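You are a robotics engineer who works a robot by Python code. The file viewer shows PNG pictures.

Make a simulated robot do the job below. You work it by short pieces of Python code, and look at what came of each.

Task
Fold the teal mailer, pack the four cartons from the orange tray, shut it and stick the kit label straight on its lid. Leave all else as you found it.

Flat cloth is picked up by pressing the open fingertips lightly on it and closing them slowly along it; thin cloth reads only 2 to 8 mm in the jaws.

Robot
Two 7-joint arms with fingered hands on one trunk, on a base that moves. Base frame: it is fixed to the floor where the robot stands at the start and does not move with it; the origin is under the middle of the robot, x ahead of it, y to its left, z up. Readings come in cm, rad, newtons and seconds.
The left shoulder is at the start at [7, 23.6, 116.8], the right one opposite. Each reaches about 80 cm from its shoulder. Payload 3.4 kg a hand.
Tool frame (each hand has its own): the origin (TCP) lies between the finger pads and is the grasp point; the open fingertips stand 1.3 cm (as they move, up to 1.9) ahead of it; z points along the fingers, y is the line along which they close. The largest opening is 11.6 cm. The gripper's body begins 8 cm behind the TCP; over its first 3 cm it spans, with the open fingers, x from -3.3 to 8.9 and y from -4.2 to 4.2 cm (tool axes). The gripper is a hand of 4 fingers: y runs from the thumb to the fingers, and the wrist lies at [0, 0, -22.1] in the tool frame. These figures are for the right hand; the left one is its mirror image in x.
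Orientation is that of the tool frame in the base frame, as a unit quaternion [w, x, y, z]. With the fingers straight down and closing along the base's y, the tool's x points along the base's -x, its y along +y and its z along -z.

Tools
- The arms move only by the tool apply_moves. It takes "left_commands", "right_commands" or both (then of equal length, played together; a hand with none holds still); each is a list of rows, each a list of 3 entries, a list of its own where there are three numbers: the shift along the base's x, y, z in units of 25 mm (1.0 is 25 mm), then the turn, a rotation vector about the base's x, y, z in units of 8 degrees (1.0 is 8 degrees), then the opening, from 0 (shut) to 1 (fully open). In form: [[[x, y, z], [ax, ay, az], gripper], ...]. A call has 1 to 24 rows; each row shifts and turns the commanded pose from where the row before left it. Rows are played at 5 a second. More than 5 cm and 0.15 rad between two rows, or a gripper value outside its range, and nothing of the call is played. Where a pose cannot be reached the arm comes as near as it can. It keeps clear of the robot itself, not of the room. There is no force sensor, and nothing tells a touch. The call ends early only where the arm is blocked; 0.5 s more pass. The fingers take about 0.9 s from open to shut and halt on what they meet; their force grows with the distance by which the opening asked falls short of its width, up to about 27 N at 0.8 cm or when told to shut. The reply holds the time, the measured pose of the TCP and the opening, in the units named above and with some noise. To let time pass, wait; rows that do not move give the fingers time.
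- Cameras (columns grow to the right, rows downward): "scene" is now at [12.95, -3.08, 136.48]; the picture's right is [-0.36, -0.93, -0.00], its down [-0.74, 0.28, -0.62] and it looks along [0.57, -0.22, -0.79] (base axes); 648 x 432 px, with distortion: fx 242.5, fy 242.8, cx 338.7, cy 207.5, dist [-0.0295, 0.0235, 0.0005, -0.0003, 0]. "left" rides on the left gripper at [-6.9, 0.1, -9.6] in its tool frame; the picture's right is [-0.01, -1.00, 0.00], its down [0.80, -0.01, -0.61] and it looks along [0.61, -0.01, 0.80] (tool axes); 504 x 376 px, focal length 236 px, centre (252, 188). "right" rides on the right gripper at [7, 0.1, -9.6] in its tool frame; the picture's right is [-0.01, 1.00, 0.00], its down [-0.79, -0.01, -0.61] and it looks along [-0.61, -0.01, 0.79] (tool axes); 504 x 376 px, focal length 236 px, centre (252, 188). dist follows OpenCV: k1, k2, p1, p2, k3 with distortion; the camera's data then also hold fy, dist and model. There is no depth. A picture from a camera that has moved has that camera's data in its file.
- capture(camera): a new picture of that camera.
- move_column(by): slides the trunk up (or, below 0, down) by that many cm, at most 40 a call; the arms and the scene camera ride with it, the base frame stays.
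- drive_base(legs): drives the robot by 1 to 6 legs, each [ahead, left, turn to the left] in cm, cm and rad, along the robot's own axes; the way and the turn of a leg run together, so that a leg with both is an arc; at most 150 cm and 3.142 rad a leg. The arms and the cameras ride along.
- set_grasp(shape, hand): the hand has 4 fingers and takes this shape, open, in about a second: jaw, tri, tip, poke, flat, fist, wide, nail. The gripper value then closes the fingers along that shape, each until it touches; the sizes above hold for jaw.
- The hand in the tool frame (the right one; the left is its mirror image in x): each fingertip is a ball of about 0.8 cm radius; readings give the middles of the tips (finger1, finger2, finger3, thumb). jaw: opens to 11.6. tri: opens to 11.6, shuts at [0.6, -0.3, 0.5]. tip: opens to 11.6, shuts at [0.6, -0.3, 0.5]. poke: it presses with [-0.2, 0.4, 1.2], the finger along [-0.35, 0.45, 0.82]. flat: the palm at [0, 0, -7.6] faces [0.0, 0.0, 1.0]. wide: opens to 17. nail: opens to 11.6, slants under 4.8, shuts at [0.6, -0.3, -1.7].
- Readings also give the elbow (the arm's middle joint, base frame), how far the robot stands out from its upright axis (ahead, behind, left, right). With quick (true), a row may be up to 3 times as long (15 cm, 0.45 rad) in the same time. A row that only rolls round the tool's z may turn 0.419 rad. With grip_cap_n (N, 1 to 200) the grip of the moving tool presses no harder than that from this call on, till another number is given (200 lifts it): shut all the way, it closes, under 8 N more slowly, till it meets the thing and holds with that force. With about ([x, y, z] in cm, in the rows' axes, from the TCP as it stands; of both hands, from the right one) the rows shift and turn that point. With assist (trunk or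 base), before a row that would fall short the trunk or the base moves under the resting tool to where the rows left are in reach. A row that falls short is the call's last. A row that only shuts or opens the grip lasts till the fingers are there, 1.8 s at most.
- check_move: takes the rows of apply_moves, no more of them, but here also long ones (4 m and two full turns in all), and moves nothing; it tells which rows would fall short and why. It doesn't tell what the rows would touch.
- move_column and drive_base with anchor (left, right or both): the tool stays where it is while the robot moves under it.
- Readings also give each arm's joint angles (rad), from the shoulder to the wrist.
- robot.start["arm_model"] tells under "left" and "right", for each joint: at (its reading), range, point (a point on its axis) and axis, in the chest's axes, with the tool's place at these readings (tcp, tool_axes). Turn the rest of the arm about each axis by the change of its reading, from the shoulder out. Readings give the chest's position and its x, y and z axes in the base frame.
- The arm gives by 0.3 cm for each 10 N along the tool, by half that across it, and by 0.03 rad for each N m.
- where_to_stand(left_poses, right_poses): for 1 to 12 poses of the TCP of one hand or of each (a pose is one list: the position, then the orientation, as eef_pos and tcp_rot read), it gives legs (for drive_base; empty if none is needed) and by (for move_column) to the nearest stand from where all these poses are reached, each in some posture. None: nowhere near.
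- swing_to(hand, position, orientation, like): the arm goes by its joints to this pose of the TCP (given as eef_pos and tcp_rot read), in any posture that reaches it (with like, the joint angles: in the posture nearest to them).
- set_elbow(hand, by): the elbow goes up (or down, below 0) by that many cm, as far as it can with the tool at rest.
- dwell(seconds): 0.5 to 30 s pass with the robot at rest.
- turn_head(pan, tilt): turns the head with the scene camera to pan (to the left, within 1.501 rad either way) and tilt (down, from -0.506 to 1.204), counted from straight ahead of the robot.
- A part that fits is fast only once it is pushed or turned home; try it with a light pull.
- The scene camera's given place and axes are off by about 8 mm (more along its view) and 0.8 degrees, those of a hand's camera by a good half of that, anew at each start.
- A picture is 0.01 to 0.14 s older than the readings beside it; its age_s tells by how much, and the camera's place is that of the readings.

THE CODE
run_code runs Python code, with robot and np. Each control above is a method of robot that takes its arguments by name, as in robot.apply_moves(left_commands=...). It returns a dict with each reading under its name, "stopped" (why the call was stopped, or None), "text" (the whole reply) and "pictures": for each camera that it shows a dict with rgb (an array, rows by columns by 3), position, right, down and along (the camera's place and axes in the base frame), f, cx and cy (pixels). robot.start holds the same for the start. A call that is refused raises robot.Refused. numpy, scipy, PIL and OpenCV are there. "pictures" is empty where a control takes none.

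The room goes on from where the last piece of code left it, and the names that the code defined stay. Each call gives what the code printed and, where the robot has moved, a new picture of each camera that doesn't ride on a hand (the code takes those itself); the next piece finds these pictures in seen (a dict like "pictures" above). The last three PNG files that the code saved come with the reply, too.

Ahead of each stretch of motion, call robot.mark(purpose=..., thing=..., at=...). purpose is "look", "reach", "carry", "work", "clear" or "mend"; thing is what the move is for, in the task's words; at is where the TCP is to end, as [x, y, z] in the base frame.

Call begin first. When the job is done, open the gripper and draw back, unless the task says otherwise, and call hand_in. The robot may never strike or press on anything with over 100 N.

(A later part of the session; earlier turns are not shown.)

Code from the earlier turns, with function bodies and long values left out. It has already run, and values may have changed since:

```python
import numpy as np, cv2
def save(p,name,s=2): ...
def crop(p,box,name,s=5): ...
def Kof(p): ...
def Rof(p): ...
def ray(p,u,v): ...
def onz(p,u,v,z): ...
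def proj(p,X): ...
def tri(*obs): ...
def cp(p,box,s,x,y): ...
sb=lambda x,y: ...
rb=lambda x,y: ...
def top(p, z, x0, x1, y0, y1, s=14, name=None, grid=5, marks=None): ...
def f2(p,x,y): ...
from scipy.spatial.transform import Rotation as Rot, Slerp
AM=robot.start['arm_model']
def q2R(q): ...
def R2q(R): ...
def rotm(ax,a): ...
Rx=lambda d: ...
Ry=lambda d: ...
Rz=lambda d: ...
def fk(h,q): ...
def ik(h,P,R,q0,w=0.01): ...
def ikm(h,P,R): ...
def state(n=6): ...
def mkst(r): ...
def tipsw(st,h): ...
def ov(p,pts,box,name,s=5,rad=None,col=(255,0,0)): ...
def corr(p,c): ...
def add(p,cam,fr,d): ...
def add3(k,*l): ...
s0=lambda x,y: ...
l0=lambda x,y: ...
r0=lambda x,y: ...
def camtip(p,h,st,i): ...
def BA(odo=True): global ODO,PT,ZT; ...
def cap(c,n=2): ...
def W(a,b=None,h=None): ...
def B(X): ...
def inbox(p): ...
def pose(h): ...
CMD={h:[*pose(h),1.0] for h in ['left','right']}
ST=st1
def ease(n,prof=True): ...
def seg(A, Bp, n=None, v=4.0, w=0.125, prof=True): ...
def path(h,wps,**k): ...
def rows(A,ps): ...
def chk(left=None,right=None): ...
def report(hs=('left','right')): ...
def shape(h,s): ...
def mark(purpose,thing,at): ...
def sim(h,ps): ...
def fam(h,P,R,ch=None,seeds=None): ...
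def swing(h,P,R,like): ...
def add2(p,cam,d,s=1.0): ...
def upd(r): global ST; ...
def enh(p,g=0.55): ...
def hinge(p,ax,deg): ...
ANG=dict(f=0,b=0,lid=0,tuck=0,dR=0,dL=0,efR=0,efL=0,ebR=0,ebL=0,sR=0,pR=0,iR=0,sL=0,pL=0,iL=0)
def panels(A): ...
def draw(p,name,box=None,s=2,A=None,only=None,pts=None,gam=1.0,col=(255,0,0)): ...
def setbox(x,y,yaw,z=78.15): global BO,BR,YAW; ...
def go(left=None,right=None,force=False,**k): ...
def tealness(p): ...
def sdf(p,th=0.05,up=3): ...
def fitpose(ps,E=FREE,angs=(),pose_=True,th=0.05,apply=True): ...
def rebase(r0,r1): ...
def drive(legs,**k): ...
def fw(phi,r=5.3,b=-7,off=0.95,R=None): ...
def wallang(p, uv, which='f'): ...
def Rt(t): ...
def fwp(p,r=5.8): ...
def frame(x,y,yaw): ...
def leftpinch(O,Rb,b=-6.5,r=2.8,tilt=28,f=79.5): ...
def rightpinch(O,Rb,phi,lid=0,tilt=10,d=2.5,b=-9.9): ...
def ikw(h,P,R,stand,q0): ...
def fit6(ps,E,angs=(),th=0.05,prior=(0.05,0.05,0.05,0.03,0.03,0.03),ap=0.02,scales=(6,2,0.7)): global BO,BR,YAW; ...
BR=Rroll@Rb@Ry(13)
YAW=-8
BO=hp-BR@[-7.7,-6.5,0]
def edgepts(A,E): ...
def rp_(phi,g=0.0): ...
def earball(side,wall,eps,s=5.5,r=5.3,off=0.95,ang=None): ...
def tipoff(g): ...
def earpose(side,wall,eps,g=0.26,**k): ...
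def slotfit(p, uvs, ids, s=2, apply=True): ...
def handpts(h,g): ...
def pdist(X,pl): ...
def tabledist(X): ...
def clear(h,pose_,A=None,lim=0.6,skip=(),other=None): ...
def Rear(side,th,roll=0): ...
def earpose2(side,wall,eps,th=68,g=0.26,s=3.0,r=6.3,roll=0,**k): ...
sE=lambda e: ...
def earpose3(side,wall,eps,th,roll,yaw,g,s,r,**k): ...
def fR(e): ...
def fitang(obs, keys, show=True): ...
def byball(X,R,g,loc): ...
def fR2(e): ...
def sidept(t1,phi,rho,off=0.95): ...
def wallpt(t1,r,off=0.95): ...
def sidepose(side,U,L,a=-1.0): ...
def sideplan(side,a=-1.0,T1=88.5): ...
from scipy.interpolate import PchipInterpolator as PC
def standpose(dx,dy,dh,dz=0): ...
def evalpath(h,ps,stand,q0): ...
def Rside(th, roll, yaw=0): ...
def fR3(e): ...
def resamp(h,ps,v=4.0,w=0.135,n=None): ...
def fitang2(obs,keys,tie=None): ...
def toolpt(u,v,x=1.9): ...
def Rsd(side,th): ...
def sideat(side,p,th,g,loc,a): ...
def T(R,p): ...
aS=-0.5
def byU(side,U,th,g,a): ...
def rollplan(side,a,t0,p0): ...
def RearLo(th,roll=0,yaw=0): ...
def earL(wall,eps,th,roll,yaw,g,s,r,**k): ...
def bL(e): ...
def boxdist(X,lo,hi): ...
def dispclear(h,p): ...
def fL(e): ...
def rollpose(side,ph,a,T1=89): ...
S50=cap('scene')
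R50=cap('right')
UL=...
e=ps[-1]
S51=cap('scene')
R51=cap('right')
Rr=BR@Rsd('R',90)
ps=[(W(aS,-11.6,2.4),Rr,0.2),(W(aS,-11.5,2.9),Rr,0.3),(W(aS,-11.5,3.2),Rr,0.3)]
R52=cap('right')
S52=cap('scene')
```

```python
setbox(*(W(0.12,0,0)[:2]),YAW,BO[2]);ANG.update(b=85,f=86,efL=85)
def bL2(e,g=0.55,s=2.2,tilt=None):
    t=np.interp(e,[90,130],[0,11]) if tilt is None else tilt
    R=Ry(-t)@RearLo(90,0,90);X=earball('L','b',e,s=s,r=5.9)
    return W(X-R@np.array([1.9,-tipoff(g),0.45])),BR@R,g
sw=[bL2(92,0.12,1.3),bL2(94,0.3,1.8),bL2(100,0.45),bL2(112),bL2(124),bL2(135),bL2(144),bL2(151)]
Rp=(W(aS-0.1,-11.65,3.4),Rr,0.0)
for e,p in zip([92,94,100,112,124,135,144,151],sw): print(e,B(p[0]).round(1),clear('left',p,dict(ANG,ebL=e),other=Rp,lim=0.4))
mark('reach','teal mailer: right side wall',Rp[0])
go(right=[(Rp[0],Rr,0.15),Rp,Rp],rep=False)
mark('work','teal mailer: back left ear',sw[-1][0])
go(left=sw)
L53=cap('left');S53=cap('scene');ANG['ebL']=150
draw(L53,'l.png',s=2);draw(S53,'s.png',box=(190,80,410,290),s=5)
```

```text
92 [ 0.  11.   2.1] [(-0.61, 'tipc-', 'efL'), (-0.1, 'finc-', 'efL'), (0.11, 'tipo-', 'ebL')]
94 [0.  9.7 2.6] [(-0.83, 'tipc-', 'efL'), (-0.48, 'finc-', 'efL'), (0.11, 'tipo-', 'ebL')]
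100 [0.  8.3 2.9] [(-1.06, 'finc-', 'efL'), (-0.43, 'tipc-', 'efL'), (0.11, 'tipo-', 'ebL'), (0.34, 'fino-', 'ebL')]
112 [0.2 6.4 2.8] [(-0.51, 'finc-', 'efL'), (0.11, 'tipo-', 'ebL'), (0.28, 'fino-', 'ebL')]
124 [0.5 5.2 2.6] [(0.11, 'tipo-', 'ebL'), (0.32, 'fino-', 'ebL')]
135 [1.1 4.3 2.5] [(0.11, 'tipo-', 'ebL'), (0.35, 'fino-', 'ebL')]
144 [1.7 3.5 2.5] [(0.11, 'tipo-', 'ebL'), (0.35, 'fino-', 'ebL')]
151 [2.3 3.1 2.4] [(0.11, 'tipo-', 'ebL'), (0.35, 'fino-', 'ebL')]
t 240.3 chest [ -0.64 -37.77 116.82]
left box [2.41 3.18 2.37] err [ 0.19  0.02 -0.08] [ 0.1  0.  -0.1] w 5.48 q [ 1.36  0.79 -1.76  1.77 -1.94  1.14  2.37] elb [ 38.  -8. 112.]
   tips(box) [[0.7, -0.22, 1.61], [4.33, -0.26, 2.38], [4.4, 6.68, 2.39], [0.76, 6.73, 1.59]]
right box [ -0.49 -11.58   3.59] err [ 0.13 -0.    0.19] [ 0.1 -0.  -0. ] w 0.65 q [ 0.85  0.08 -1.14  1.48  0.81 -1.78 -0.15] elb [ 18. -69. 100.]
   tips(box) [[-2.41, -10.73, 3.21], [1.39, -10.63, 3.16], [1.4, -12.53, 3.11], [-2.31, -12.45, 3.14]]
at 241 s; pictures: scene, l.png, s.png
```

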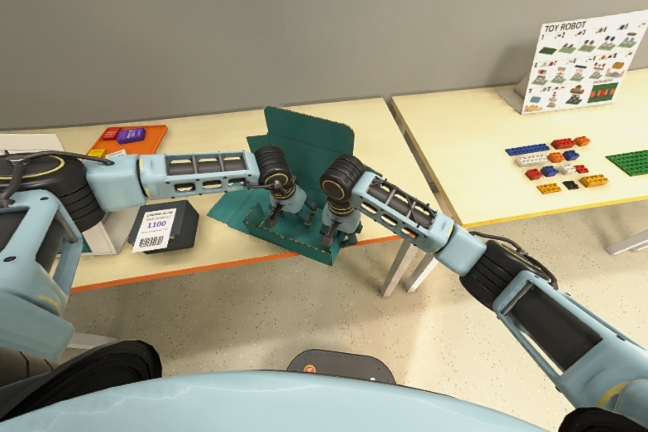

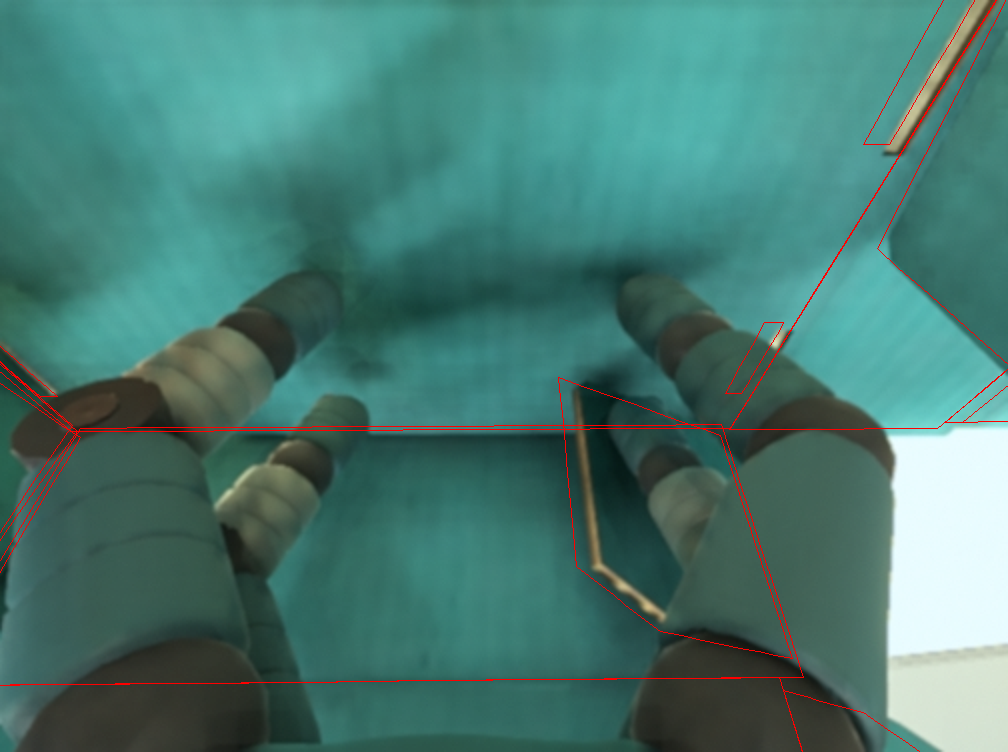

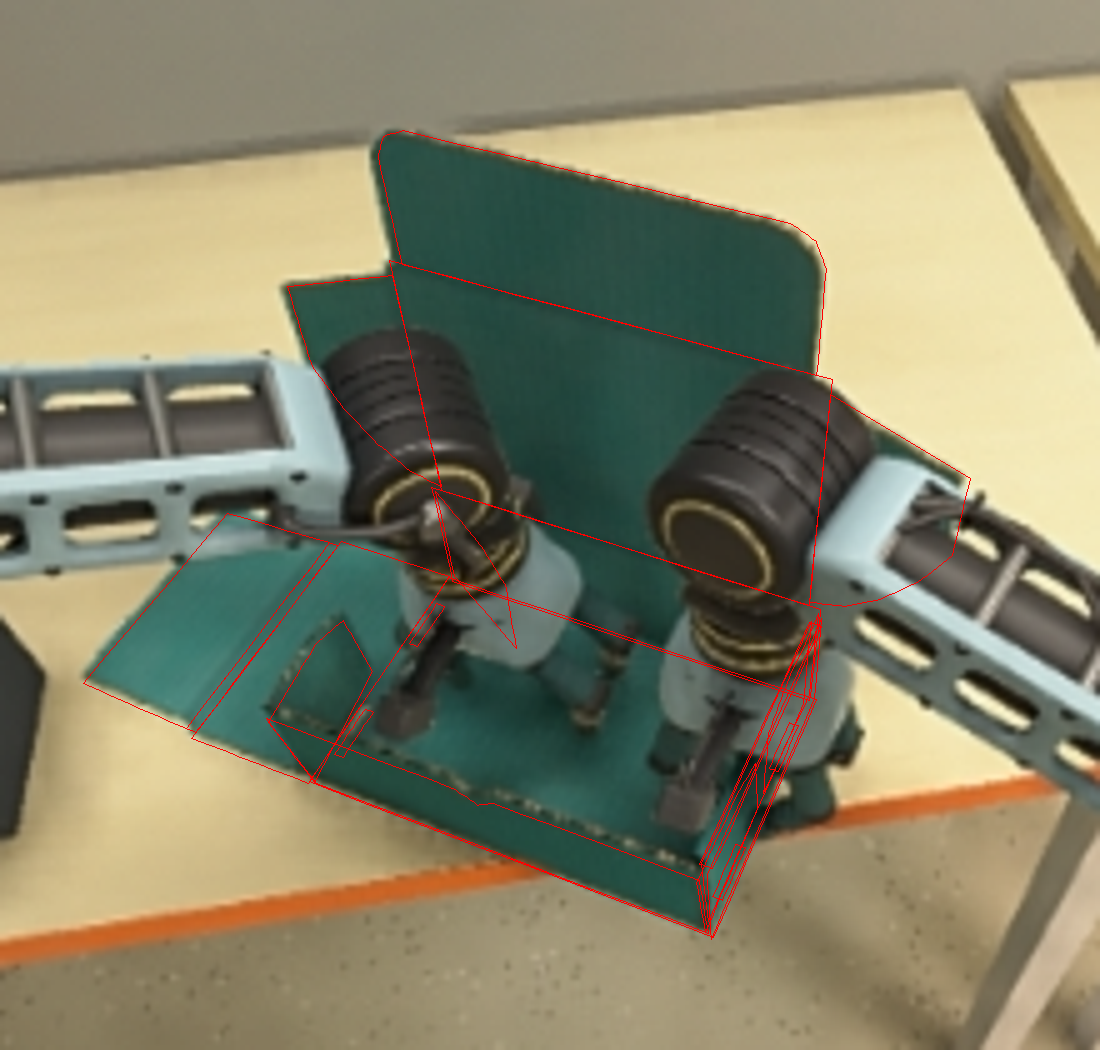

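```python
OLD=(BO.copy(),YAW)
def sideplan2(side,a0,a1,T1=89):
    out=[];D=14.0;Uv=sidept(T1,4,5.8);Lv=wallpt(T1,4.0);pv=np.degrees(np.arctan2(Uv[1]+.14,Uv[0]));Dv=np.hypot(Uv[0],Uv[1]+.14)
    for p in [-8.5,4,16,28,40,51,61,70,78,pv]:
        U=np.array([0,-.14])+np.interp(p,[0,pv],[D,Dv])*np.array([np.cos(np.radians(p)),np.sin(np.radians(p))])
        out.append((sidepose(side,U,U+(Lv-Uv),np.interp(p,[25,70],[a0,a1])),min(T1,max(0,p+1)),5*(p>0)))
    for ph in [16,28,40,52,64,76,88,99,110,121,132,142,151,159]:
        out.append((sidepose(side,sidept(T1,ph,np.interp(ph,[0,60,110,159],[5.8,5.8,5.4,6.0])),wallpt(T1,np.interp(ph,[90,159],[4.0,1.8])),a1),T1,ph))
    return out
setbox(46.3,-44,16,BO[2]);SPL=sideplan2('L',-2.8,-0.3)
for y in [-5,-15,-25,-35]:print(B(np.array([np.interp(y,[-75,-43.5,0],[39.3,40.5,42.2]),y,77.9])).round(1))
wp=[s[0] for s in SPL][::-1][::2]+[SPL[0][0]];Rh2=(W(-0.5,-9.75,0.6),BR@Rsd('R',90),0.8)
loL,hiL=np.array(AM['left']['range']).T
for d in [(0,0,0),(0,0,0.3),(2,6,0.2),(1,10,0.3),(3,5,0.4),(5,0,0.33)]:
    st=standpose(*d);q=ikw('left',wp[0][0],wp[0][1],st,ST['left_q'])[0];Q,E=evalpath('left',wp,st,q);QR,ER=evalpath('right',[Rh2],st,ST['right_q'])
    print(d,'E',round(E,2),round(ER,2),'elb',Q[:,3].max().round(2),Q[:,3].min().round(2),'|q6|',np.abs(Q[:,5]).min().round(2),'marg',np.minimum(Q-loL,hiL-Q).min(0).round(2),'end',Q[0].round(2),'start',Q[-1].round(2),'R',QR[0].round(2))
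setbox(*OLD[0][:2],OLD[1],BO[2])
```

```text
[ 6.6 38.7 -0.2]
[ 3.5 29.2 -0.2]
[ 0.4 19.7 -0.2]
[-2.8 10.2 -0.2]
(0, 0, 0) E 0.0 0.0 elb 2.26 1.1 |q6| 0.74 marg [0.5  0.75 1.92 0.26 0.6  0.44 0.  ] end [ 0.33  0.8  -0.65  2.09 -2.26  1.57  3.  ] start [-0.41  0.36  0.32  1.1  -0.98  1.54  0.88] R [ 1.02  0.01 -1.2   0.99  0.93 -1.54 -1.29]
(0, 0, 0.3) E 0.0 0.0 elb 2.0 0.97 |q6| 0.59 marg [0.9  0.93 1.29 0.51 0.78 0.6  0.  ] end [ 0.92  0.56 -1.27  1.78 -2.08  1.41  3.  ] start [-0.05  0.53 -0.3   0.97 -0.79  1.39  0.86] R [ 0.87  0.51 -1.09  1.48  0.97 -1.59 -1.07]
(2, 6, 0.2) E 0.0 0.0 elb 2.12 1.22 |q6| 0.71 marg [0.67 0.74 1.63 0.4  0.47 0.35 0.  ] end [ 0.58  0.38 -0.93  1.84 -2.4   1.66  3.  ] start [-0.31  0.34 -0.    1.22 -1.03  1.34  0.93] R [ 0.87  0.55 -1.09  1.49  0.99 -1.58 -1.18]
(1, 10, 0.3) E 0.0 0.0 elb 1.95 1.18 |q6| 0.65 marg [0.85 0.57 1.46 0.56 0.51 0.42 0.  ] end [ 0.76  0.17 -1.1   1.58 -2.36  1.59  3.  ] start [-0.16  0.32 -0.21  1.18 -1.04  1.24  0.95] R [ 0.8   0.77 -1.    1.56  1.05 -1.54 -1.23]
(3, 5, 0.4) E 0.0 0.0 elb 1.98 1.12 |q6| 0.68 marg [0.91 0.66 1.36 0.53 0.61 0.46 0.  ] end [ 0.82  0.26 -1.21  1.68 -2.26  1.54  3.  ] start [-0.09  0.4  -0.31  1.12 -0.97  1.31  0.93] R [ 0.72  0.87 -1.    1.77  1.05 -1.54 -1.02]
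(5, 0, 0.33) E 0.0 0.0 elb 2.16 1.12 |q6| 0.69 marg [0.72 0.88 1.49 0.35 0.59 0.42 0.  ] end [ 0.66  0.51 -1.08  1.94 -2.28  1.58  3.  ] start [-0.22  0.48 -0.15  1.12 -0.92  1.42  0.89] R [ 0.78  0.68 -1.09  1.76  0.98 -1.6  -0.93]
at 241 s; pictures: none, as the robot has not moved
```

```python
def lefttrans(P0,R0,g0,S0,N=18):
    b0=B(P0);kn=PC([0,0.45,0.62,0.82,0.92,1],[b0,[-2.5,27,9.5],[-2.8,32.5,4.0],[-2.8,33,-4.8],[-2.8,30,-7.2],B(S0[0])])
    rv=Rot.from_matrix(S0[1]@R0.T).as_rotvec()
    return [(W(kn(i/N)),Rot.from_rotvec(rv*min(1,i/N/0.9)).as_matrix()@R0,float(np.interp(i/N,[0.5,0.9],[g0,S0[2]]))) for i in range(1,N+1)]
Pl=W(0,9,14);Rl=BR@RearLo(90,0,90)
for bx in [(44.5,-44,8),(45.3,-44,12)]:
    setbox(*bx,BO[2]);SPL=sideplan2('L',-2.8,-0.3);Rh2=(W(0.5,-9.75,0.6),BR@Rsd('R',90),0.8)
    al=lefttrans(Pl,Rl,0.5,SPL[0][0])+[s[0] for s in SPL[1:]]
    for d in [(0,0,0),(0,0,0.2),(0,0,0.35),(-2,4,0.3),(0,6,0.2)]:
        st=standpose(*d);Q,E=evalpath('left',al,st,ST['left_q']);QR,ER=evalpath('right',[Rh2],st,ST['right_q'])
        print(bx,d,'E',round(E,2),round(ER,2),'elb',Q[:,3].max().round(2),Q[:,3].min().round(2),'|q6|',np.abs(Q[:,5]).min().round(2),'marg',np.minimum(Q-loL,hiL-Q).min(0).round(2),'step',np.abs(np.diff(Q,axis=0)).max().round(2),'end',Q[-1].round(2),'start',Q[17].round(2),'Relb',QR[0][3].round(2))
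setbox(*OLD[0][:2],OLD[1],BO[2])
```

```text
(44.5, -44, 8) (0, 0, 0) E 0.03 0.0 elb 2.23 0.77 |q6| 0.24 marg [0.97 0.61 0.   0.28 0.81 0.26 0.  ] step 0.63 end [ 0.7   1.01 -1.08  2.08 -2.05  1.33  3.  ] start [ 0.65  0.9  -2.33  0.88  0.91  1.64  0.14] Relb 1.16
(44.5, -44, 8) (0, 0, 0.2) E 0.02 0.0 elb 2.09 0.67 |q6| 0.16 marg [0.96 0.75 0.   0.43 1.31 0.41 0.  ] step 0.67 end [ 1.99  0.35 -2.57  1.88 -1.28  0.49  3.  ] start [ 0.54  0.81 -1.72  0.77  0.33  1.48  0.43] Relb 1.46
(44.5, -44, 8) (0, 0, 0.35) E 0.01 0.0 elb 1.95 0.43 |q6| 0.26 marg [0.96 0.49 0.   0.39 1.31 0.35 0.28] step 0.32 end [ 1.99  0.08 -2.57  1.72 -0.93  0.46  2.72] start [ 0.51  0.6  -1.36  0.57 -0.1   1.52  0.63] Relb 1.65
(44.5, -44, 8) (-2, 4, 0.3) E 0.0 0.0 elb 1.94 0.6 |q6| 0.21 marg [0.97 0.42 0.   0.56 1.3  0.5  0.31] step 0.28 end [ 1.97  0.01 -2.57  1.61 -0.82  0.48  2.69] start [ 0.48  0.61 -1.29  0.67 -0.12  1.41  0.65] Relb 1.51
(44.5, -44, 8) (0, 6, 0.2) E 0.04 0.0 elb 2.12 0.91 |q6| 0.05 marg [0.95 0.51 0.   0.39 1.3  0.55 0.01] step 0.83 end [ 2.    0.11 -2.56  1.76 -1.06  0.44  2.99] start [ 0.48  0.8  -1.55  0.95  0.22  1.28  0.45] Relb 1.5
(45.3, -44, 12) (0, 0, 0) E 0.05 0.0 elb 2.29 0.92 |q6| 0.17 marg [1.02 0.53 0.   0.23 0.7  0.32 0.  ] step 0.99 end [ 0.46  0.91 -0.81  2.09 -2.17  1.47  3.  ] start [ 0.66  0.93 -2.34  1.    0.97  1.59  0.06] Relb 1.05
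(45.3, -44, 12) (0, 0, 0.2) E 0.44 0.0 elb 2.14 0.86 |q6| 0.08 marg [0.96 0.75 0.   0.37 1.31 0.51 0.  ] step 0.82 end [ 1.99  0.34 -2.57  1.86 -1.21  0.49  3.  ] start [ 0.56  0.87 -1.82  0.92  0.47  1.4   0.33] Relb 1.38
(45.3, -44, 12) (0, 0, 0.35) E 0.0 0.0 elb 2.01 0.73 |q6| 0.13 marg [0.95 0.48 0.   0.5  1.3  0.53 0.17] step 0.28 end [ 1.99  0.08 -2.57  1.73 -0.96  0.45  2.83] start [ 0.47  0.71 -1.41  0.79  0.02  1.38  0.57] Relb 1.57
(45.3, -44, 12) (-2, 4, 0.3) E 0.0 0.0 elb 2.0 0.82 |q6| 0.11 marg [0.97 0.41 0.   0.51 1.3  0.53 0.21] step 0.28 end [ 1.97  0.01 -2.57  1.61 -0.85  0.47  2.8 ] start [ 0.43  0.7  -1.33  0.86 -0.    1.28  0.58] Relb 1.43
(45.3, -44, 12) (0, 6, 0.2) E 0.03 0.0 elb 2.18 1.04 |q6| 0.01 marg [0.95 0.62 0.   0.33 1.03 0.55 0.75] step 0.58 end [ 1.91  0.22 -2.44  1.77  1.83 -0.56  0.06] start [ 0.48  0.85 -1.63  1.07  0.35  1.2   0.34] Relb 1.42
at 241 s; pictures: none, as the robot has not moved
```

```python
for bx in [(44.5,-44,8)]:
    setbox(*bx,BO[2]);SPL=sideplan2('L',-2.8,-0.3);Rh2=(W(0.5,-9.75,0.6),BR@Rsd('R',90),0.8)
    al=lefttrans(Pl,Rl,0.5,SPL[0][0])+[s[0] for s in SPL[1:]]
    for d in [(0,0,0.1),(0,0,0.25),(0,0,0.38),(-2,4,0.33),(2,2,0.33)]:
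      for seed in [[0.5,0.3,-0.7,1.9,-2.3,1.7,2.3]]:
        st=standpose(*d);q,e,a,pts=ikw('left',Pl,Rl,st,seed);Q,E=evalpath('left',al,st,q);QR,ER=evalpath('right',[Rh2],st,ST['right_q'])
        print(d,'elbz',pts[3].round(0),'E',round(E,2),round(ER,2),'elb',Q[:,3].max().round(2),Q[:,3].min().round(2),'|q6|',np.abs(Q[:,5]).min().round(2),'marg',np.minimum(Q-loL,hiL-Q).min(0).round(2),'step',np.abs(np.diff(Q,axis=0)).max().round(2),'end',Q[-1].round(2),'start',Q[17].round(2),'Relb',QR[0][3].round(2))
setbox(*OLD[0][:2],OLD[1],BO[2])
```

```text
(0, 0, 0.1) elbz [ 34. -10. 103.] E 0.0 0.0 elb 2.17 0.74 |q6| 1.47 marg [0.75 0.48 1.96 0.35 0.26 0.02 0.5 ] step 0.23 end [ 0.19  0.32 -0.37  1.99 -2.61  1.87  2.5 ] start [-0.06  0.31  0.45  0.84 -1.4   1.8   0.93] Relb 1.32
(0, 0, 0.25) elbz [ 32. -12. 104.] E 0.0 0.0 elb 2.04 0.61 |q6| 1.46 marg [0.98 0.5  1.86 0.47 0.25 0.02 0.53] step 0.26 end [ 0.34  0.22 -0.54  1.83 -2.61  1.84  2.47] start [ 0.12  0.3   0.26  0.72 -1.44  1.78  0.92] Relb 1.52
(0, 0, 0.38) elbz [ 30. -13. 106.] E 0.01 0.0 elb 1.92 0.31 |q6| 1.46 marg [1.17 0.47 1.78 0.28 0.26 0.05 0.56] step 0.4 end [ 0.46  0.12 -0.67  1.68 -2.6   1.81  2.44] start [ 0.32  0.27  0.09  0.5  -1.48  1.77  0.86] Relb 1.68
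(-2, 4, 0.33) elbz [ 30. -13. 107.] E 0.0 0.0 elb 1.91 0.54 |q6| 1.41 marg [1.17 0.42 1.78 0.51 0.22 0.07 0.54] step 0.3 end [ 0.51  0.05 -0.66  1.57 -2.65  1.78  2.46] start [ 0.27  0.22  0.13  0.62 -1.48  1.7   0.91] Relb 1.55
(2, 2, 0.33) elbz [ 32. -11. 104.] E 0.0 0.0 elb 2.06 0.76 |q6| 1.43 marg [1.01 0.46 1.79 0.45 0.2  0.02 0.51] step 0.23 end [ 0.37  0.12 -0.65  1.79 -2.66  1.85  2.49] start [ 0.09  0.24  0.17  0.82 -1.44  1.73  0.96] Relb 1.73
at 241 s; pictures: none, as the robot has not moved
```

```python
mark('reach','teal mailer: left side wall',CMD['left'][0])
drive([[0.6,2.0,0.3]],anchor='both')
for h in CMD: CMD[h][:2]=pose(h)
S54=cap('scene')
fitpose([S54],{'tuck':[1,2,3,4,5],'dL':[4,5],'iL':[0,1,2]},angs=('b',),apply=False)
draw(S54,'s.png',box=(230,80,500,330),s=4)
```

```text
None [-0.16, -35.94, -0.031] []
left box [2.56 2.85 2.32] err [ 0.13 -0.34 -0.12] [ 0.3 -0.2 -0. ] w 6.4 q [ 1.34  0.25 -1.72  1.38 -1.88  1.18  2.21] elb [ 35.  -9. 110.]
   tips(box) [[0.73, -1.14, 1.35], [4.5, -1.14, 2.14], [4.6, 6.86, 2.2], [0.87, 6.87, 1.54]]
right box [ -0.37 -11.69   3.59] err [ 0.17 -0.16  0.19] [ 0.1 -0.1 -0.2] w 0.65 q [ 0.68  0.55 -0.97  1.9   0.87 -1.8   0.04] elb [ 23. -73.  99.]
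   tips(box) [[-2.29, -10.83, 3.2], [1.51, -10.74, 3.16], [1.52, -12.64, 3.1], [-2.21, -12.55, 3.23]]
fit [ 47.85 -38.61 -34.72  84.98  -1.14] inliers 0.81
at 244 s; pictures: scene, s.png
```

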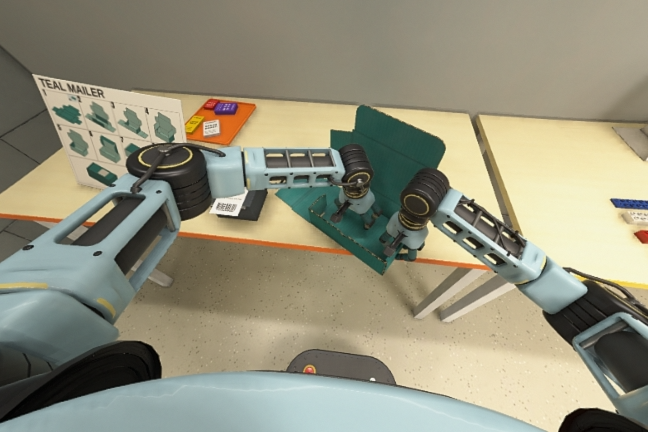

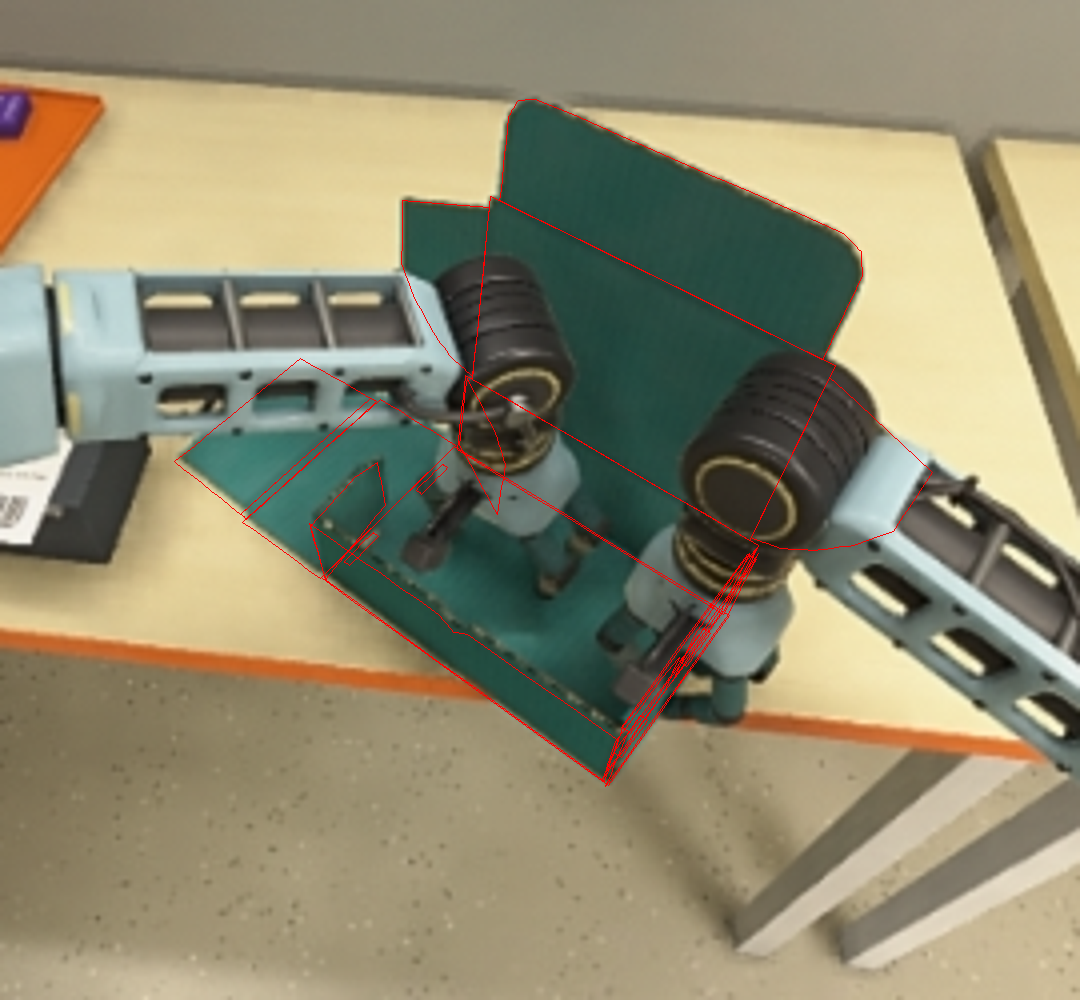

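```python
B0=(BO[0],BO[1],YAW);B1=(44.5,-44,8.0)
Rc=tuple(CMD['right']);relP=B(Rc[0])+[0,0,-0.05];relR=BR.T@Rc[1]
lp=[bL2(136),bL2(119)];e=lp[-1]
lp+=[(e[0]+BR@np.array([-0.1,0.5,d]),e[1],0.5) for d in [3.0,6.2,8.6]]
setbox(*B1,BO[2]);hov=(W(-2.5,25,10.5),BR@Rsd('L',58),0.3);setbox(*B0,BO[2])
st_=lp[-1];N=11;rv=Rot.from_matrix(hov[1]@st_[1].T).as_rotvec();print(np.degrees(np.linalg.norm(rv)))
for i in range(1,N+1):
    t=i/N;u=t*t*(3-2*t)*0.4+0.6*t
    lp.append((st_[0]+(hov[0]-st_[0])*u+[0,0,2.5*np.sin(np.pi*t)],Rot.from_rotvec(rv*t).as_matrix()@st_[1],0.5-0.2*t))
rp=[Rc]*7;bxs=[B0]*7;M=10
for i in range(1,M+1):
    t=ease(M,True)[i-1];ty=min(1,t*1.6);bx=(B0[0]+(B1[0]-B0[0])*t,B0[1]+(B1[1]-B0[1])*ty,B0[2]+(B1[2]-B0[2])*t)
    setbox(*bx,BO[2]);rp.append((W(relP),BR@relR,0.0));bxs.append(bx)
ANG.update(ebL=84,efL=85,f=89,b=86)
for i,bx in enumerate(bxs):
    if i<4: continue
    setbox(*bx,BO[2]);C=W(np.array([[-7.1,28.5,0],[7.1,28.5,0],[0,28.5,0]]));l=lp[min(i,len(lp)-1)]
    print(i,np.round(bx,1),boxdist(C,(47.3,-9.6,70),(58.7,2.5,86)).min().round(1),dispclear('left',l),clear('left',l,ANG,other=rp[i],lim=2))
setbox(*B0,BO[2]);chk(lp,rp)
```

```text
51.27705534390548
4 [ 47.6 -38.9 -34.2] 1.7 19.1 []
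5 [ 47.6 -38.9 -34.2] 1.7 18.2 []
6 [ 47.6 -38.9 -34.2] 1.7 17.2 []
7 [ 47.4 -39.4 -31.5] 1.8 16.0 []
8 [ 47.2 -40.1 -27.8] 2.0 14.7 []
9 [ 46.8 -41.  -23.3] 2.4 13.2 []
10 [ 46.5 -42.  -18.3] 3.1 11.8 []
11 [ 46.1 -43.  -13.1] 4.4 10.6 []
12 [ 45.7 -44.   -7.9] 6.2 9.1 []
13 [ 45.3 -44.   -2.9] 6.0 7.6 []
14 [ 45.  -44.    1.6] 5.7 6.6 []
15 [ 44.7 -44.    5.3] 5.4 6.1 []
16 [ 44.5 -44.    8. ] 5.2 6.1 []
check: every row is in reach
left fingertips at the last pose, as now bent (base frame): [[37.1, -23.4, 90.3], [40.8, -22.9, 90.3], [39.9, -16.1, 86.1], [36.2, -16.6, 86.1]]
right fingertips at the last pose, as now bent (base frame): [[43.7, -54.9, 81.3], [47.4, -54.4, 81.3], [47.7, -56.2, 81.3], [44.0, -56.7, 81.3]]
at 244 s; pictures: scene
```

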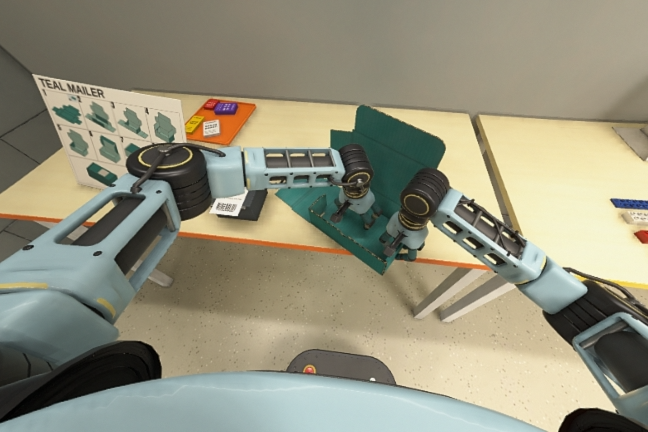

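```python
mark('carry','teal mailer',rp[-1][0])
go(left=lp,right=rp,grip_cap_n=200)
setbox(*B1,BO[2])
S55=cap('scene');L55=cap('left')
fitpose([S55],{'tuck':[1,2,3,4,5],'dL':[3,4,5],'dR':[5],'iL':[0,1,2]},angs=('b',))
draw(S55,'s.png',box=(200,80,500,330),s=4);draw(L55,'l.png',s=2)
```

```text
t 247.9 chest [  0.24 -35.97 116.7 ]
left box [-18.58  11.13  10.43] err [-0.03  0.33 -0.07] [ 0.  -0.1 -0.1] w 3.38 q [ 1.19  1.39 -1.5   2.23 -1.47  0.91  2.45] elb [ 16.  14. 114.]
   tips(box) [[-18.41, 8.08, 11.31], [-15.55, 10.65, 11.37], [-18.45, 13.74, 8.64], [-21.12, 11.38, 8.67]]
right box [  7.69 -14.74   3.49] err [-0.05  0.2  -0.05] [ 0.1  0.2 -0.1] w 0.66 q [ 0.8   0.7  -1.    1.74  1.02 -1.68 -0.89] elb [ 23. -76. 102.]
   tips(box) [[5.7, -15.39, 3.11], [8.46, -12.77, 3.05], [9.76, -14.26, 3.03], [6.87, -16.71, 3.14]]
fit [ 44.63 -43.74   7.43  85.64  -0.34] inliers 0.87
at 248 s; pictures: scene, s.png, l.png
```

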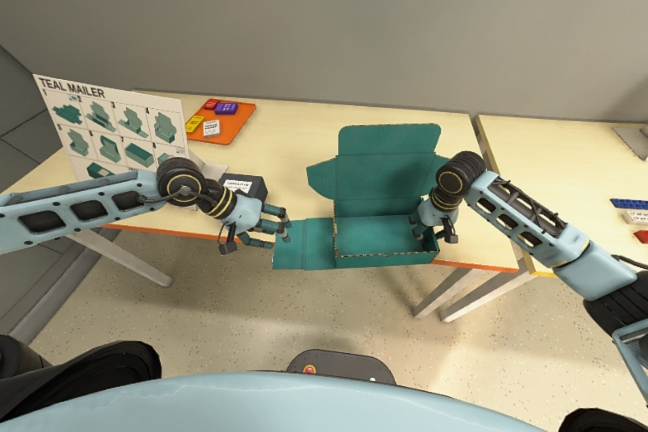

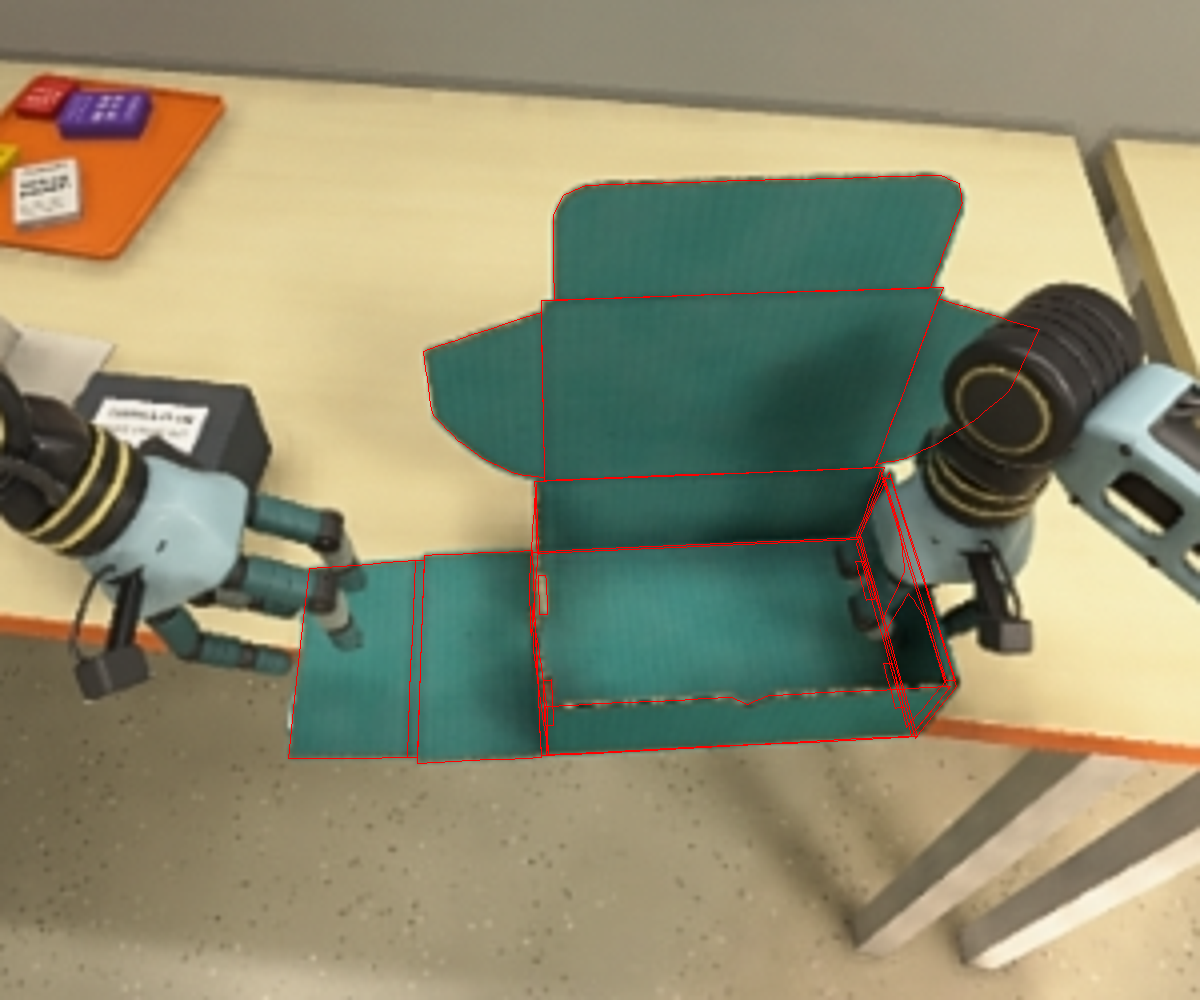

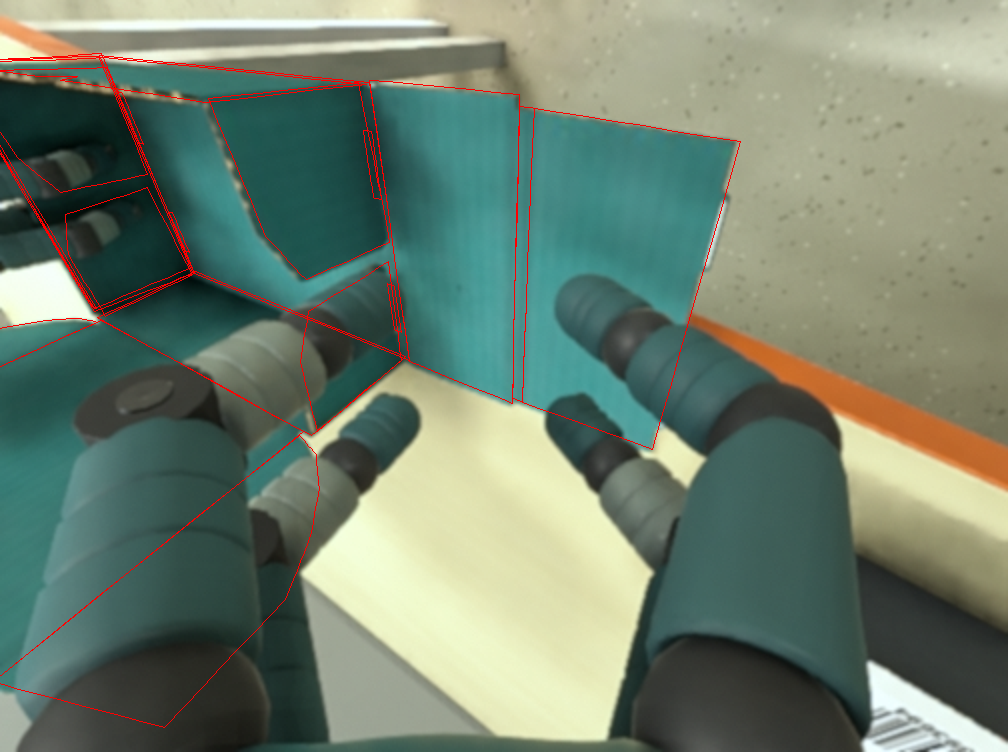

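```python
setbox(*(W(0,-0.1,0)[:2]),YAW,BO[2]);report()
print([B(onz(L55,u/2-.5,v/2-.5,77.9)).round(1) for u,v in [(686,335),(850,412),(1006,487)]])
SPL=sideplan2('L',-4.0,-0.3);S0=SPL[0][0];Lc=tuple(CMD['left'])
kn=PC([0,0.3,0.7,0.87,1],[B(Lc[0]),[-3.6,32,6.0],[-4.0,33,-4.8],[-4.0,30,-7.2],B(S0[0])]);rv=Rot.from_matrix(S0[1]@Lc[1].T).as_rotvec();N=11
tr=[(W(kn(i/N)),Rot.from_rotvec(rv*min(1,i/N/0.82)).as_matrix()@Lc[1],float(np.interp(i/N,[0.25,0.8],[0.3,S0[2]]))) for i in range(1,N+1)]
Rh2=(W(0.3,-9.75,0.62),BR@Rsd('R',91.5),0.8)
print(clear('right',Rh2,ANG,lim=0.5))
al=tr+[s[0] for s in SPL[1:]]
for dz,seed in [(0,ST['left_q']),(1,[0.6,0.9,-0.7,2.2,-1.7,1.4,2.3]),(2,[0.2,0.7,-0.3,2.2,-1.8,1.6,2.2])]:
    q,e,a,pts=ikw('left',Lc[0],Lc[1],standpose(0,0,0),seed);Q,E=evalpath('left',al,standpose(0,0,0),q)
    print(pts[3].round(0),'E',round(E,2),'|q6|',np.abs(Q[:,5]).min().round(2),'marg',np.minimum(Q-loL,hiL-Q).min(0).round(2),'step',np.abs(np.diff(Q,axis=0)).max().round(2),'end',Q[-1].round(2),'start',Q[N-1].round(2))
for p in tr: print(B(p[0]).round(1),dispclear('left',p),clear('left',p,ANG,lim=1.2))
for p,t1,ph in SPL[1:]:
    c=[c for c in clear('left',p,dict(ANG,sL=t1,pL=ph/2,iL=ph/2,efL=90,ebL=90),other=Rh2,lim=0.6) if not(c[1].startswith('tip') and c[2] in('iL','sL','efL','ebL'))]
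    if c:print(t1,ph,c)
```

```text
left box [-2.9  25.16 10.43] err [-0.03  0.33 -0.07] [ 0.  -0.1 -0.1] w 3.38 q [ 1.19  1.39 -1.5   2.23 -1.47  0.91  2.45] elb [ 16.  14. 114.]
   tips(box) [[-4.8, 22.77, 11.31], [-0.95, 22.8, 11.37], [-1.07, 27.03, 8.64], [-4.63, 27.04, 8.67]]
right box [ -0.44 -11.62   3.49] err [-0.05  0.2  -0.05] [ 0.1  0.2 -0.1] w 0.66 q [ 0.8   0.7  -1.    1.74  1.02 -1.68 -0.89] elb [ 23. -76. 102.]
   tips(box) [[-2.37, -10.78, 3.11], [1.43, -10.66, 3.05], [1.42, -12.64, 3.03], [-2.37, -12.55, 3.14]]
[array([ 0.4, 28.2, -0.2]), array([ 1.6, 34.7, -0.2]), array([ 2.7, 39.8, -0.2])]
[(-0.91, 'tipc+', 'base'), (-0.91, 'tipo+', 'base'), (-0.52, 'tipc+', 'table'), (-0.52, 'tipo+', 'table'), (-0.24, 'tipc-', 'table'), (-0.24, 'tipo-', 'table'), (-0.21, 'finc-', 'pR'), (-0.21, 'fino-', 'pR'), (-0.14, 'finc-', 'sR'), (-0.14, 'fino-', 'sR'), (-0.08, 'finc+', 'base'), (-0.08, 'fino+', 'base'), (0.3, 'finc-', 'iR'), (0.3, 'fino-', 'iR'), (0.31, 'finc+', 'table'), (0.31, 'fino+', 'table'), (0.48, 'fino-', 'ebR')]
[ 16.  14. 114.] E 0.01 |q6| 0.14 marg [0.95 0.52 0.   0.34 1.6  0.49 0.16] step 0.4 end [ 2.    0.12 -2.57  1.78 -1.02  0.44  2.84] start [ 0.52  0.76 -1.56  0.83  0.12  1.39  0.51]
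[ 15.  13. 108.] E 0.0 |q6| 0.59 marg [1.15 0.97 1.05 0.34 0.93 0.45 0.06] step 0.37 end [ 1.13  0.56 -1.51  1.78 -1.93  1.28  2.95] start [ 0.2   0.65 -0.78  0.83 -0.5   1.44  0.75]
[12.  6. 97.] E 0.0 |q6| 1.36 marg [0.83 0.56 1.89 0.34 0.31 0.21 0.46] step 0.27 end [ 0.44  0.22 -0.68  1.78 -2.55  1.8   2.54] start [ 0.06  0.3   0.12  0.83 -1.35  1.71  0.95]
[-3.2 27.8  9.4] 4.8 []
[-3.4 30.3  8.1] 4.8 []
[-3.6 31.8  6.5] 5.1 []
[-3.7 32.3  4.6] 5.2 []
[-3.8 32.6  2. ] 5.1 []
[-3.9 32.8 -0.9] 5.2 []
[-4.  33.  -3.4] 5.3 []
[-4.  32.9 -5.3] 5.4 []
[-4.  31.2 -6.8] 5.3 []
[-4.  29.1 -7.3] 5.4 []
[-4.  26.5 -7.4] 5.3 [(1.01, 'finc+', 'iL'), (1.01, 'fino+', 'iL')]
5 5 [(0.01, 'finc+', 'iL'), (0.01, 'fino+', 'iL')]
17 5 [(0.2, 'finc+', 'iL'), (0.2, 'fino+', 'iL')]
29 5 [(0.37, 'finc+', 'iL'), (0.37, 'fino+', 'iL')]
41 5 [(-0.21, 'tipo-', 'table'), (-0.12, 'fino-', 'table'), (0.51, 'finc+', 'iL'), (0.51, 'fino+', 'iL'), (0.56, 'palm', 'table')]
52 5 [(-0.25, 'fino-', 'table'), (0.02, 'tipo-', 'table')]
at 248 s; pictures: none, as the robot has not moved
```

```python
def sideplan2(side,a0,a1,T1=89):
    out=[];D=14.0;Uv=sidept(T1,4,5.8);Lv=wallpt(T1,4.0);pv=np.degrees(np.arctan2(Uv[1]+.14,Uv[0]));Dv=np.hypot(Uv[0],Uv[1]+.14)
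    for p in [-8.5,4,16,28,40,51,61,70,78,pv]:
        U=np.array([0,-.14])+np.interp(p,[0,pv],[D,Dv])*np.array([np.cos(np.radians(p)),np.sin(np.radians(p))])
        out.append((sidepose(side,U,U+(Lv-Uv),np.interp(p,[0,30,55,85],[a0,a0-0.6,a0-0.6,a1])),min(T1,max(0,p+1)),5*(p>0)))
    for ph in [16,28,40,52,64,76,88,99,110,121,132,142,151,159]:
        out.append((sidepose(side,sidept(T1,ph,np.interp(ph,[0,60,110,159],[5.8,5.8,5.4,6.0])),wallpt(T1,np.interp(ph,[90,159],[4.0,1.8])),a1),T1,ph))
    return out
aL=-1.0;SPL=sideplan2('L',-4.0,aL);Rh2=(W(0.3,-10.5,0.7),BR@Rsd('R',91),0.9)
print([c for c in clear('right',Rh2,ANG,lim=0.5) if c[2] not in('base','table')])
for p,t1,ph in SPL[1:]:
    c=[c for c in clear('left',p,dict(ANG,sL=t1,pL=ph/2,iL=ph/2,efL=90,ebL=90),other=Rh2,lim=0.8) if c[2] not in('iL','sL','efL','ebL')]
    if c:print(t1,ph,c)
mark('reach','teal mailer: left side wall',tr[-1][0])
upd(robot.set_elbow(hand='left',by=-13));print(ST['left_q'].round(2))
Rc=tuple(CMD['right'])
rp=[(Rc[0],Rc[1],0.25)]+[(W(a,b,h),Rh2[1],g) for a,b,h,g in [(-0.3,-11.3,3.1,0.5),(0,-10.8,2.6,0.75),(0.3,-10.5,2.0,0.9),(0.3,-10.5,1.5,0.9),(0.3,-10.5,1.0,0.9),(0.3,-10.5,0.6,0.9)]]
chk(al,None)
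go(left=tr,right=rp)
S56=cap('scene');L56=cap('left')
draw(S56,'s.png',box=(200,80,500,330),s=4);draw(L56,'l.png',s=2)
```

```text
[]
[ 0.07  0.97 -0.22  2.23 -1.76  1.4   2.42]
check: every row is in reach
left fingertips at the last pose, as now bent (base frame): [[41.2, -35.8, 80.7], [45.0, -35.3, 80.7], [44.4, -30.4, 79.7], [40.7, -30.9, 79.7]]
t 252.4 chest [ -0.   -35.9  116.81]
left box [-4.19 26.63 -7.4 ] err [-0.2   0.08 -0.05] [-0.1 -0.1  0.1] w 8.82 q [ 0.06  0.41 -0.12  0.83 -1.1   1.62  0.91] elb [12. -2. 92.]
   tips(box) [[-6.06, 25.98, -2.38], [-2.23, 25.99, -2.25], [-2.31, 26.21, -12.53], [-5.99, 26.23, -12.5]]
right box [  0.38 -10.33   1.09] err [0.06 0.18 0.49] [ 1.4 -0.1 -0.1] w 10.5 q [ 0.79  0.64 -1.03  1.66  0.97 -1.62 -0.89] elb [ 23. -75. 101.]
   tips(box) [[-1.51, -3.98, 0.75], [2.26, -4.19, 0.81], [2.25, -16.37, 0.56], [-1.56, -16.39, 0.6]]
at 252 s; pictures: scene, s.png, l.png
```

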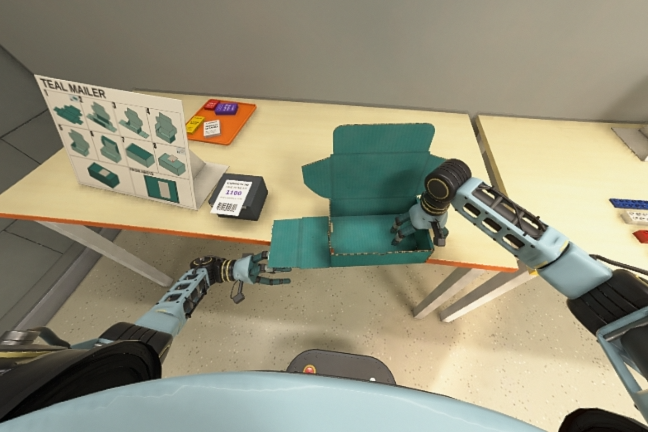

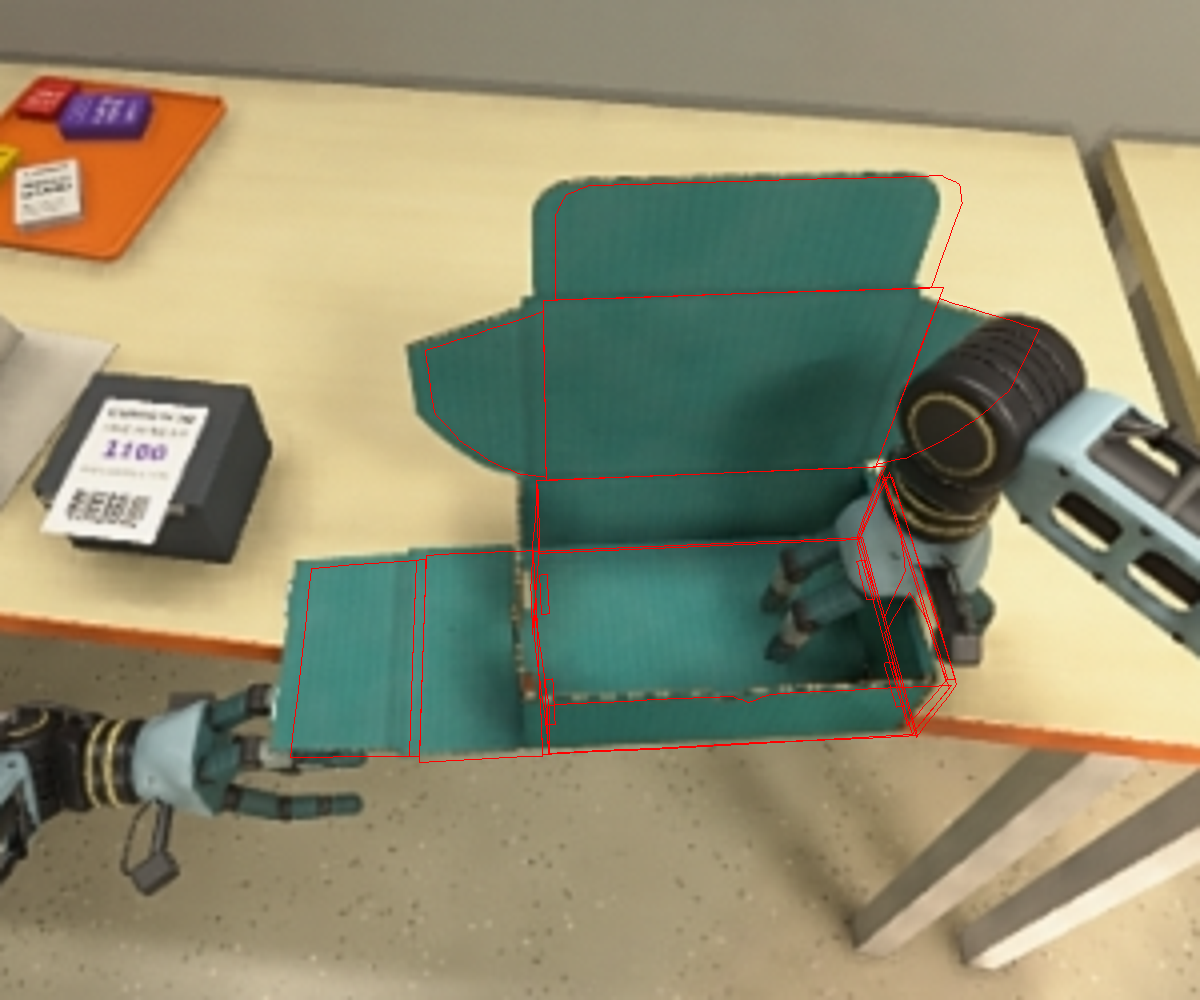

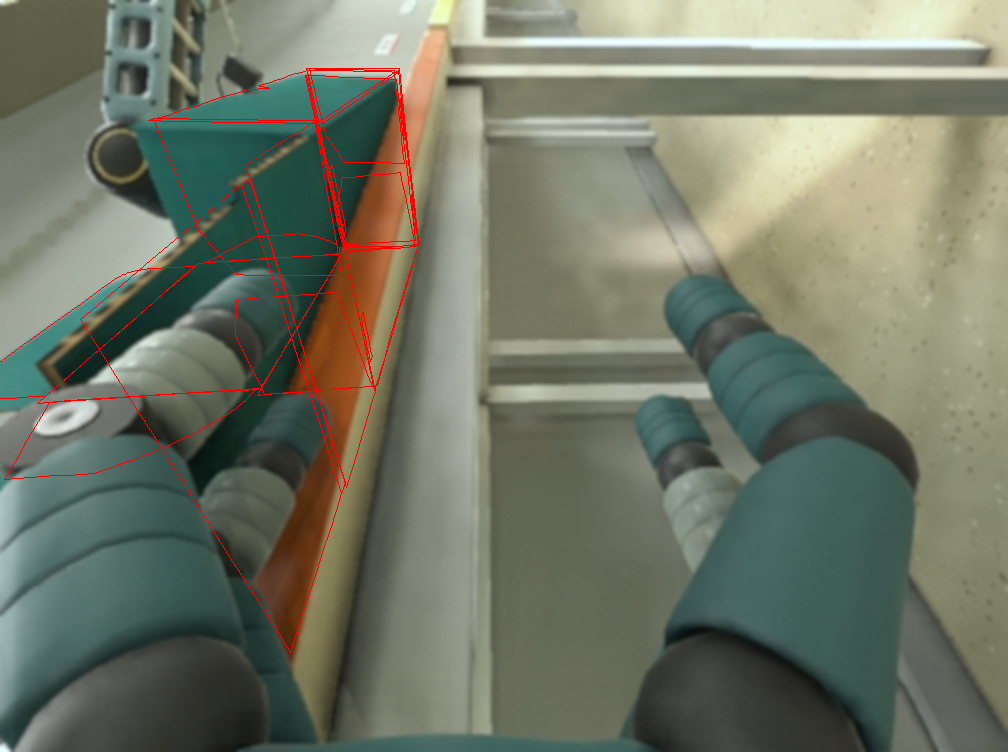

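```python
setbox(*(W(0.3,1.2,0)[:2]),YAW,BO[2])
fitpose([S56],{'tuck':[1,2,3,4,5],'dL':[3,4,5],'dR':[5],'iL':[0,2]},angs=('b',))
setbox(*(W(0,-0.1,0)[:2]),YAW,BO[2]);report()
draw(S56,'s0.png',box=(200,80,500,330),s=4)
SPL=sideplan2('L',-4.3,aL)
for p,t1,ph in SPL[1:10]:
    c=[c for c in clear('left',p,dict(ANG,sL=t1,pL=ph/2,iL=ph/2,efL=90,ebL=90),lim=0.8) if c[2] not in('iL','sL','efL','ebL')]
    if c:print(t1,ph,c)
```

```text
fit [ 44.72 -42.64   7.16  85.52  -0.32] inliers 0.8
left box [-4.54 25.53 -7.4 ] err [-0.2   0.08 -0.05] [-0.1 -0.1  0.1] w 8.82 q [ 0.06  0.41 -0.12  0.83 -1.1   1.62  0.91] elb [12. -2. 92.]
   tips(box) [[-6.41, 24.88, -2.38], [-2.58, 24.9, -2.25], [-2.66, 25.13, -12.53], [-6.34, 25.12, -12.5]]
right box [  0.21 -11.4    1.09] err [0.06 0.18 0.49] [ 1.4 -0.1 -0.1] w 10.5 q [ 0.79  0.64 -1.03  1.66  0.97 -1.62 -0.89] elb [ 23. -75. 101.]
   tips(box) [[-1.72, -5.06, 0.75], [2.05, -5.25, 0.81], [2.11, -17.43, 0.56], [-1.7, -17.47, 0.6]]
at 252 s; pictures: s0.png
```

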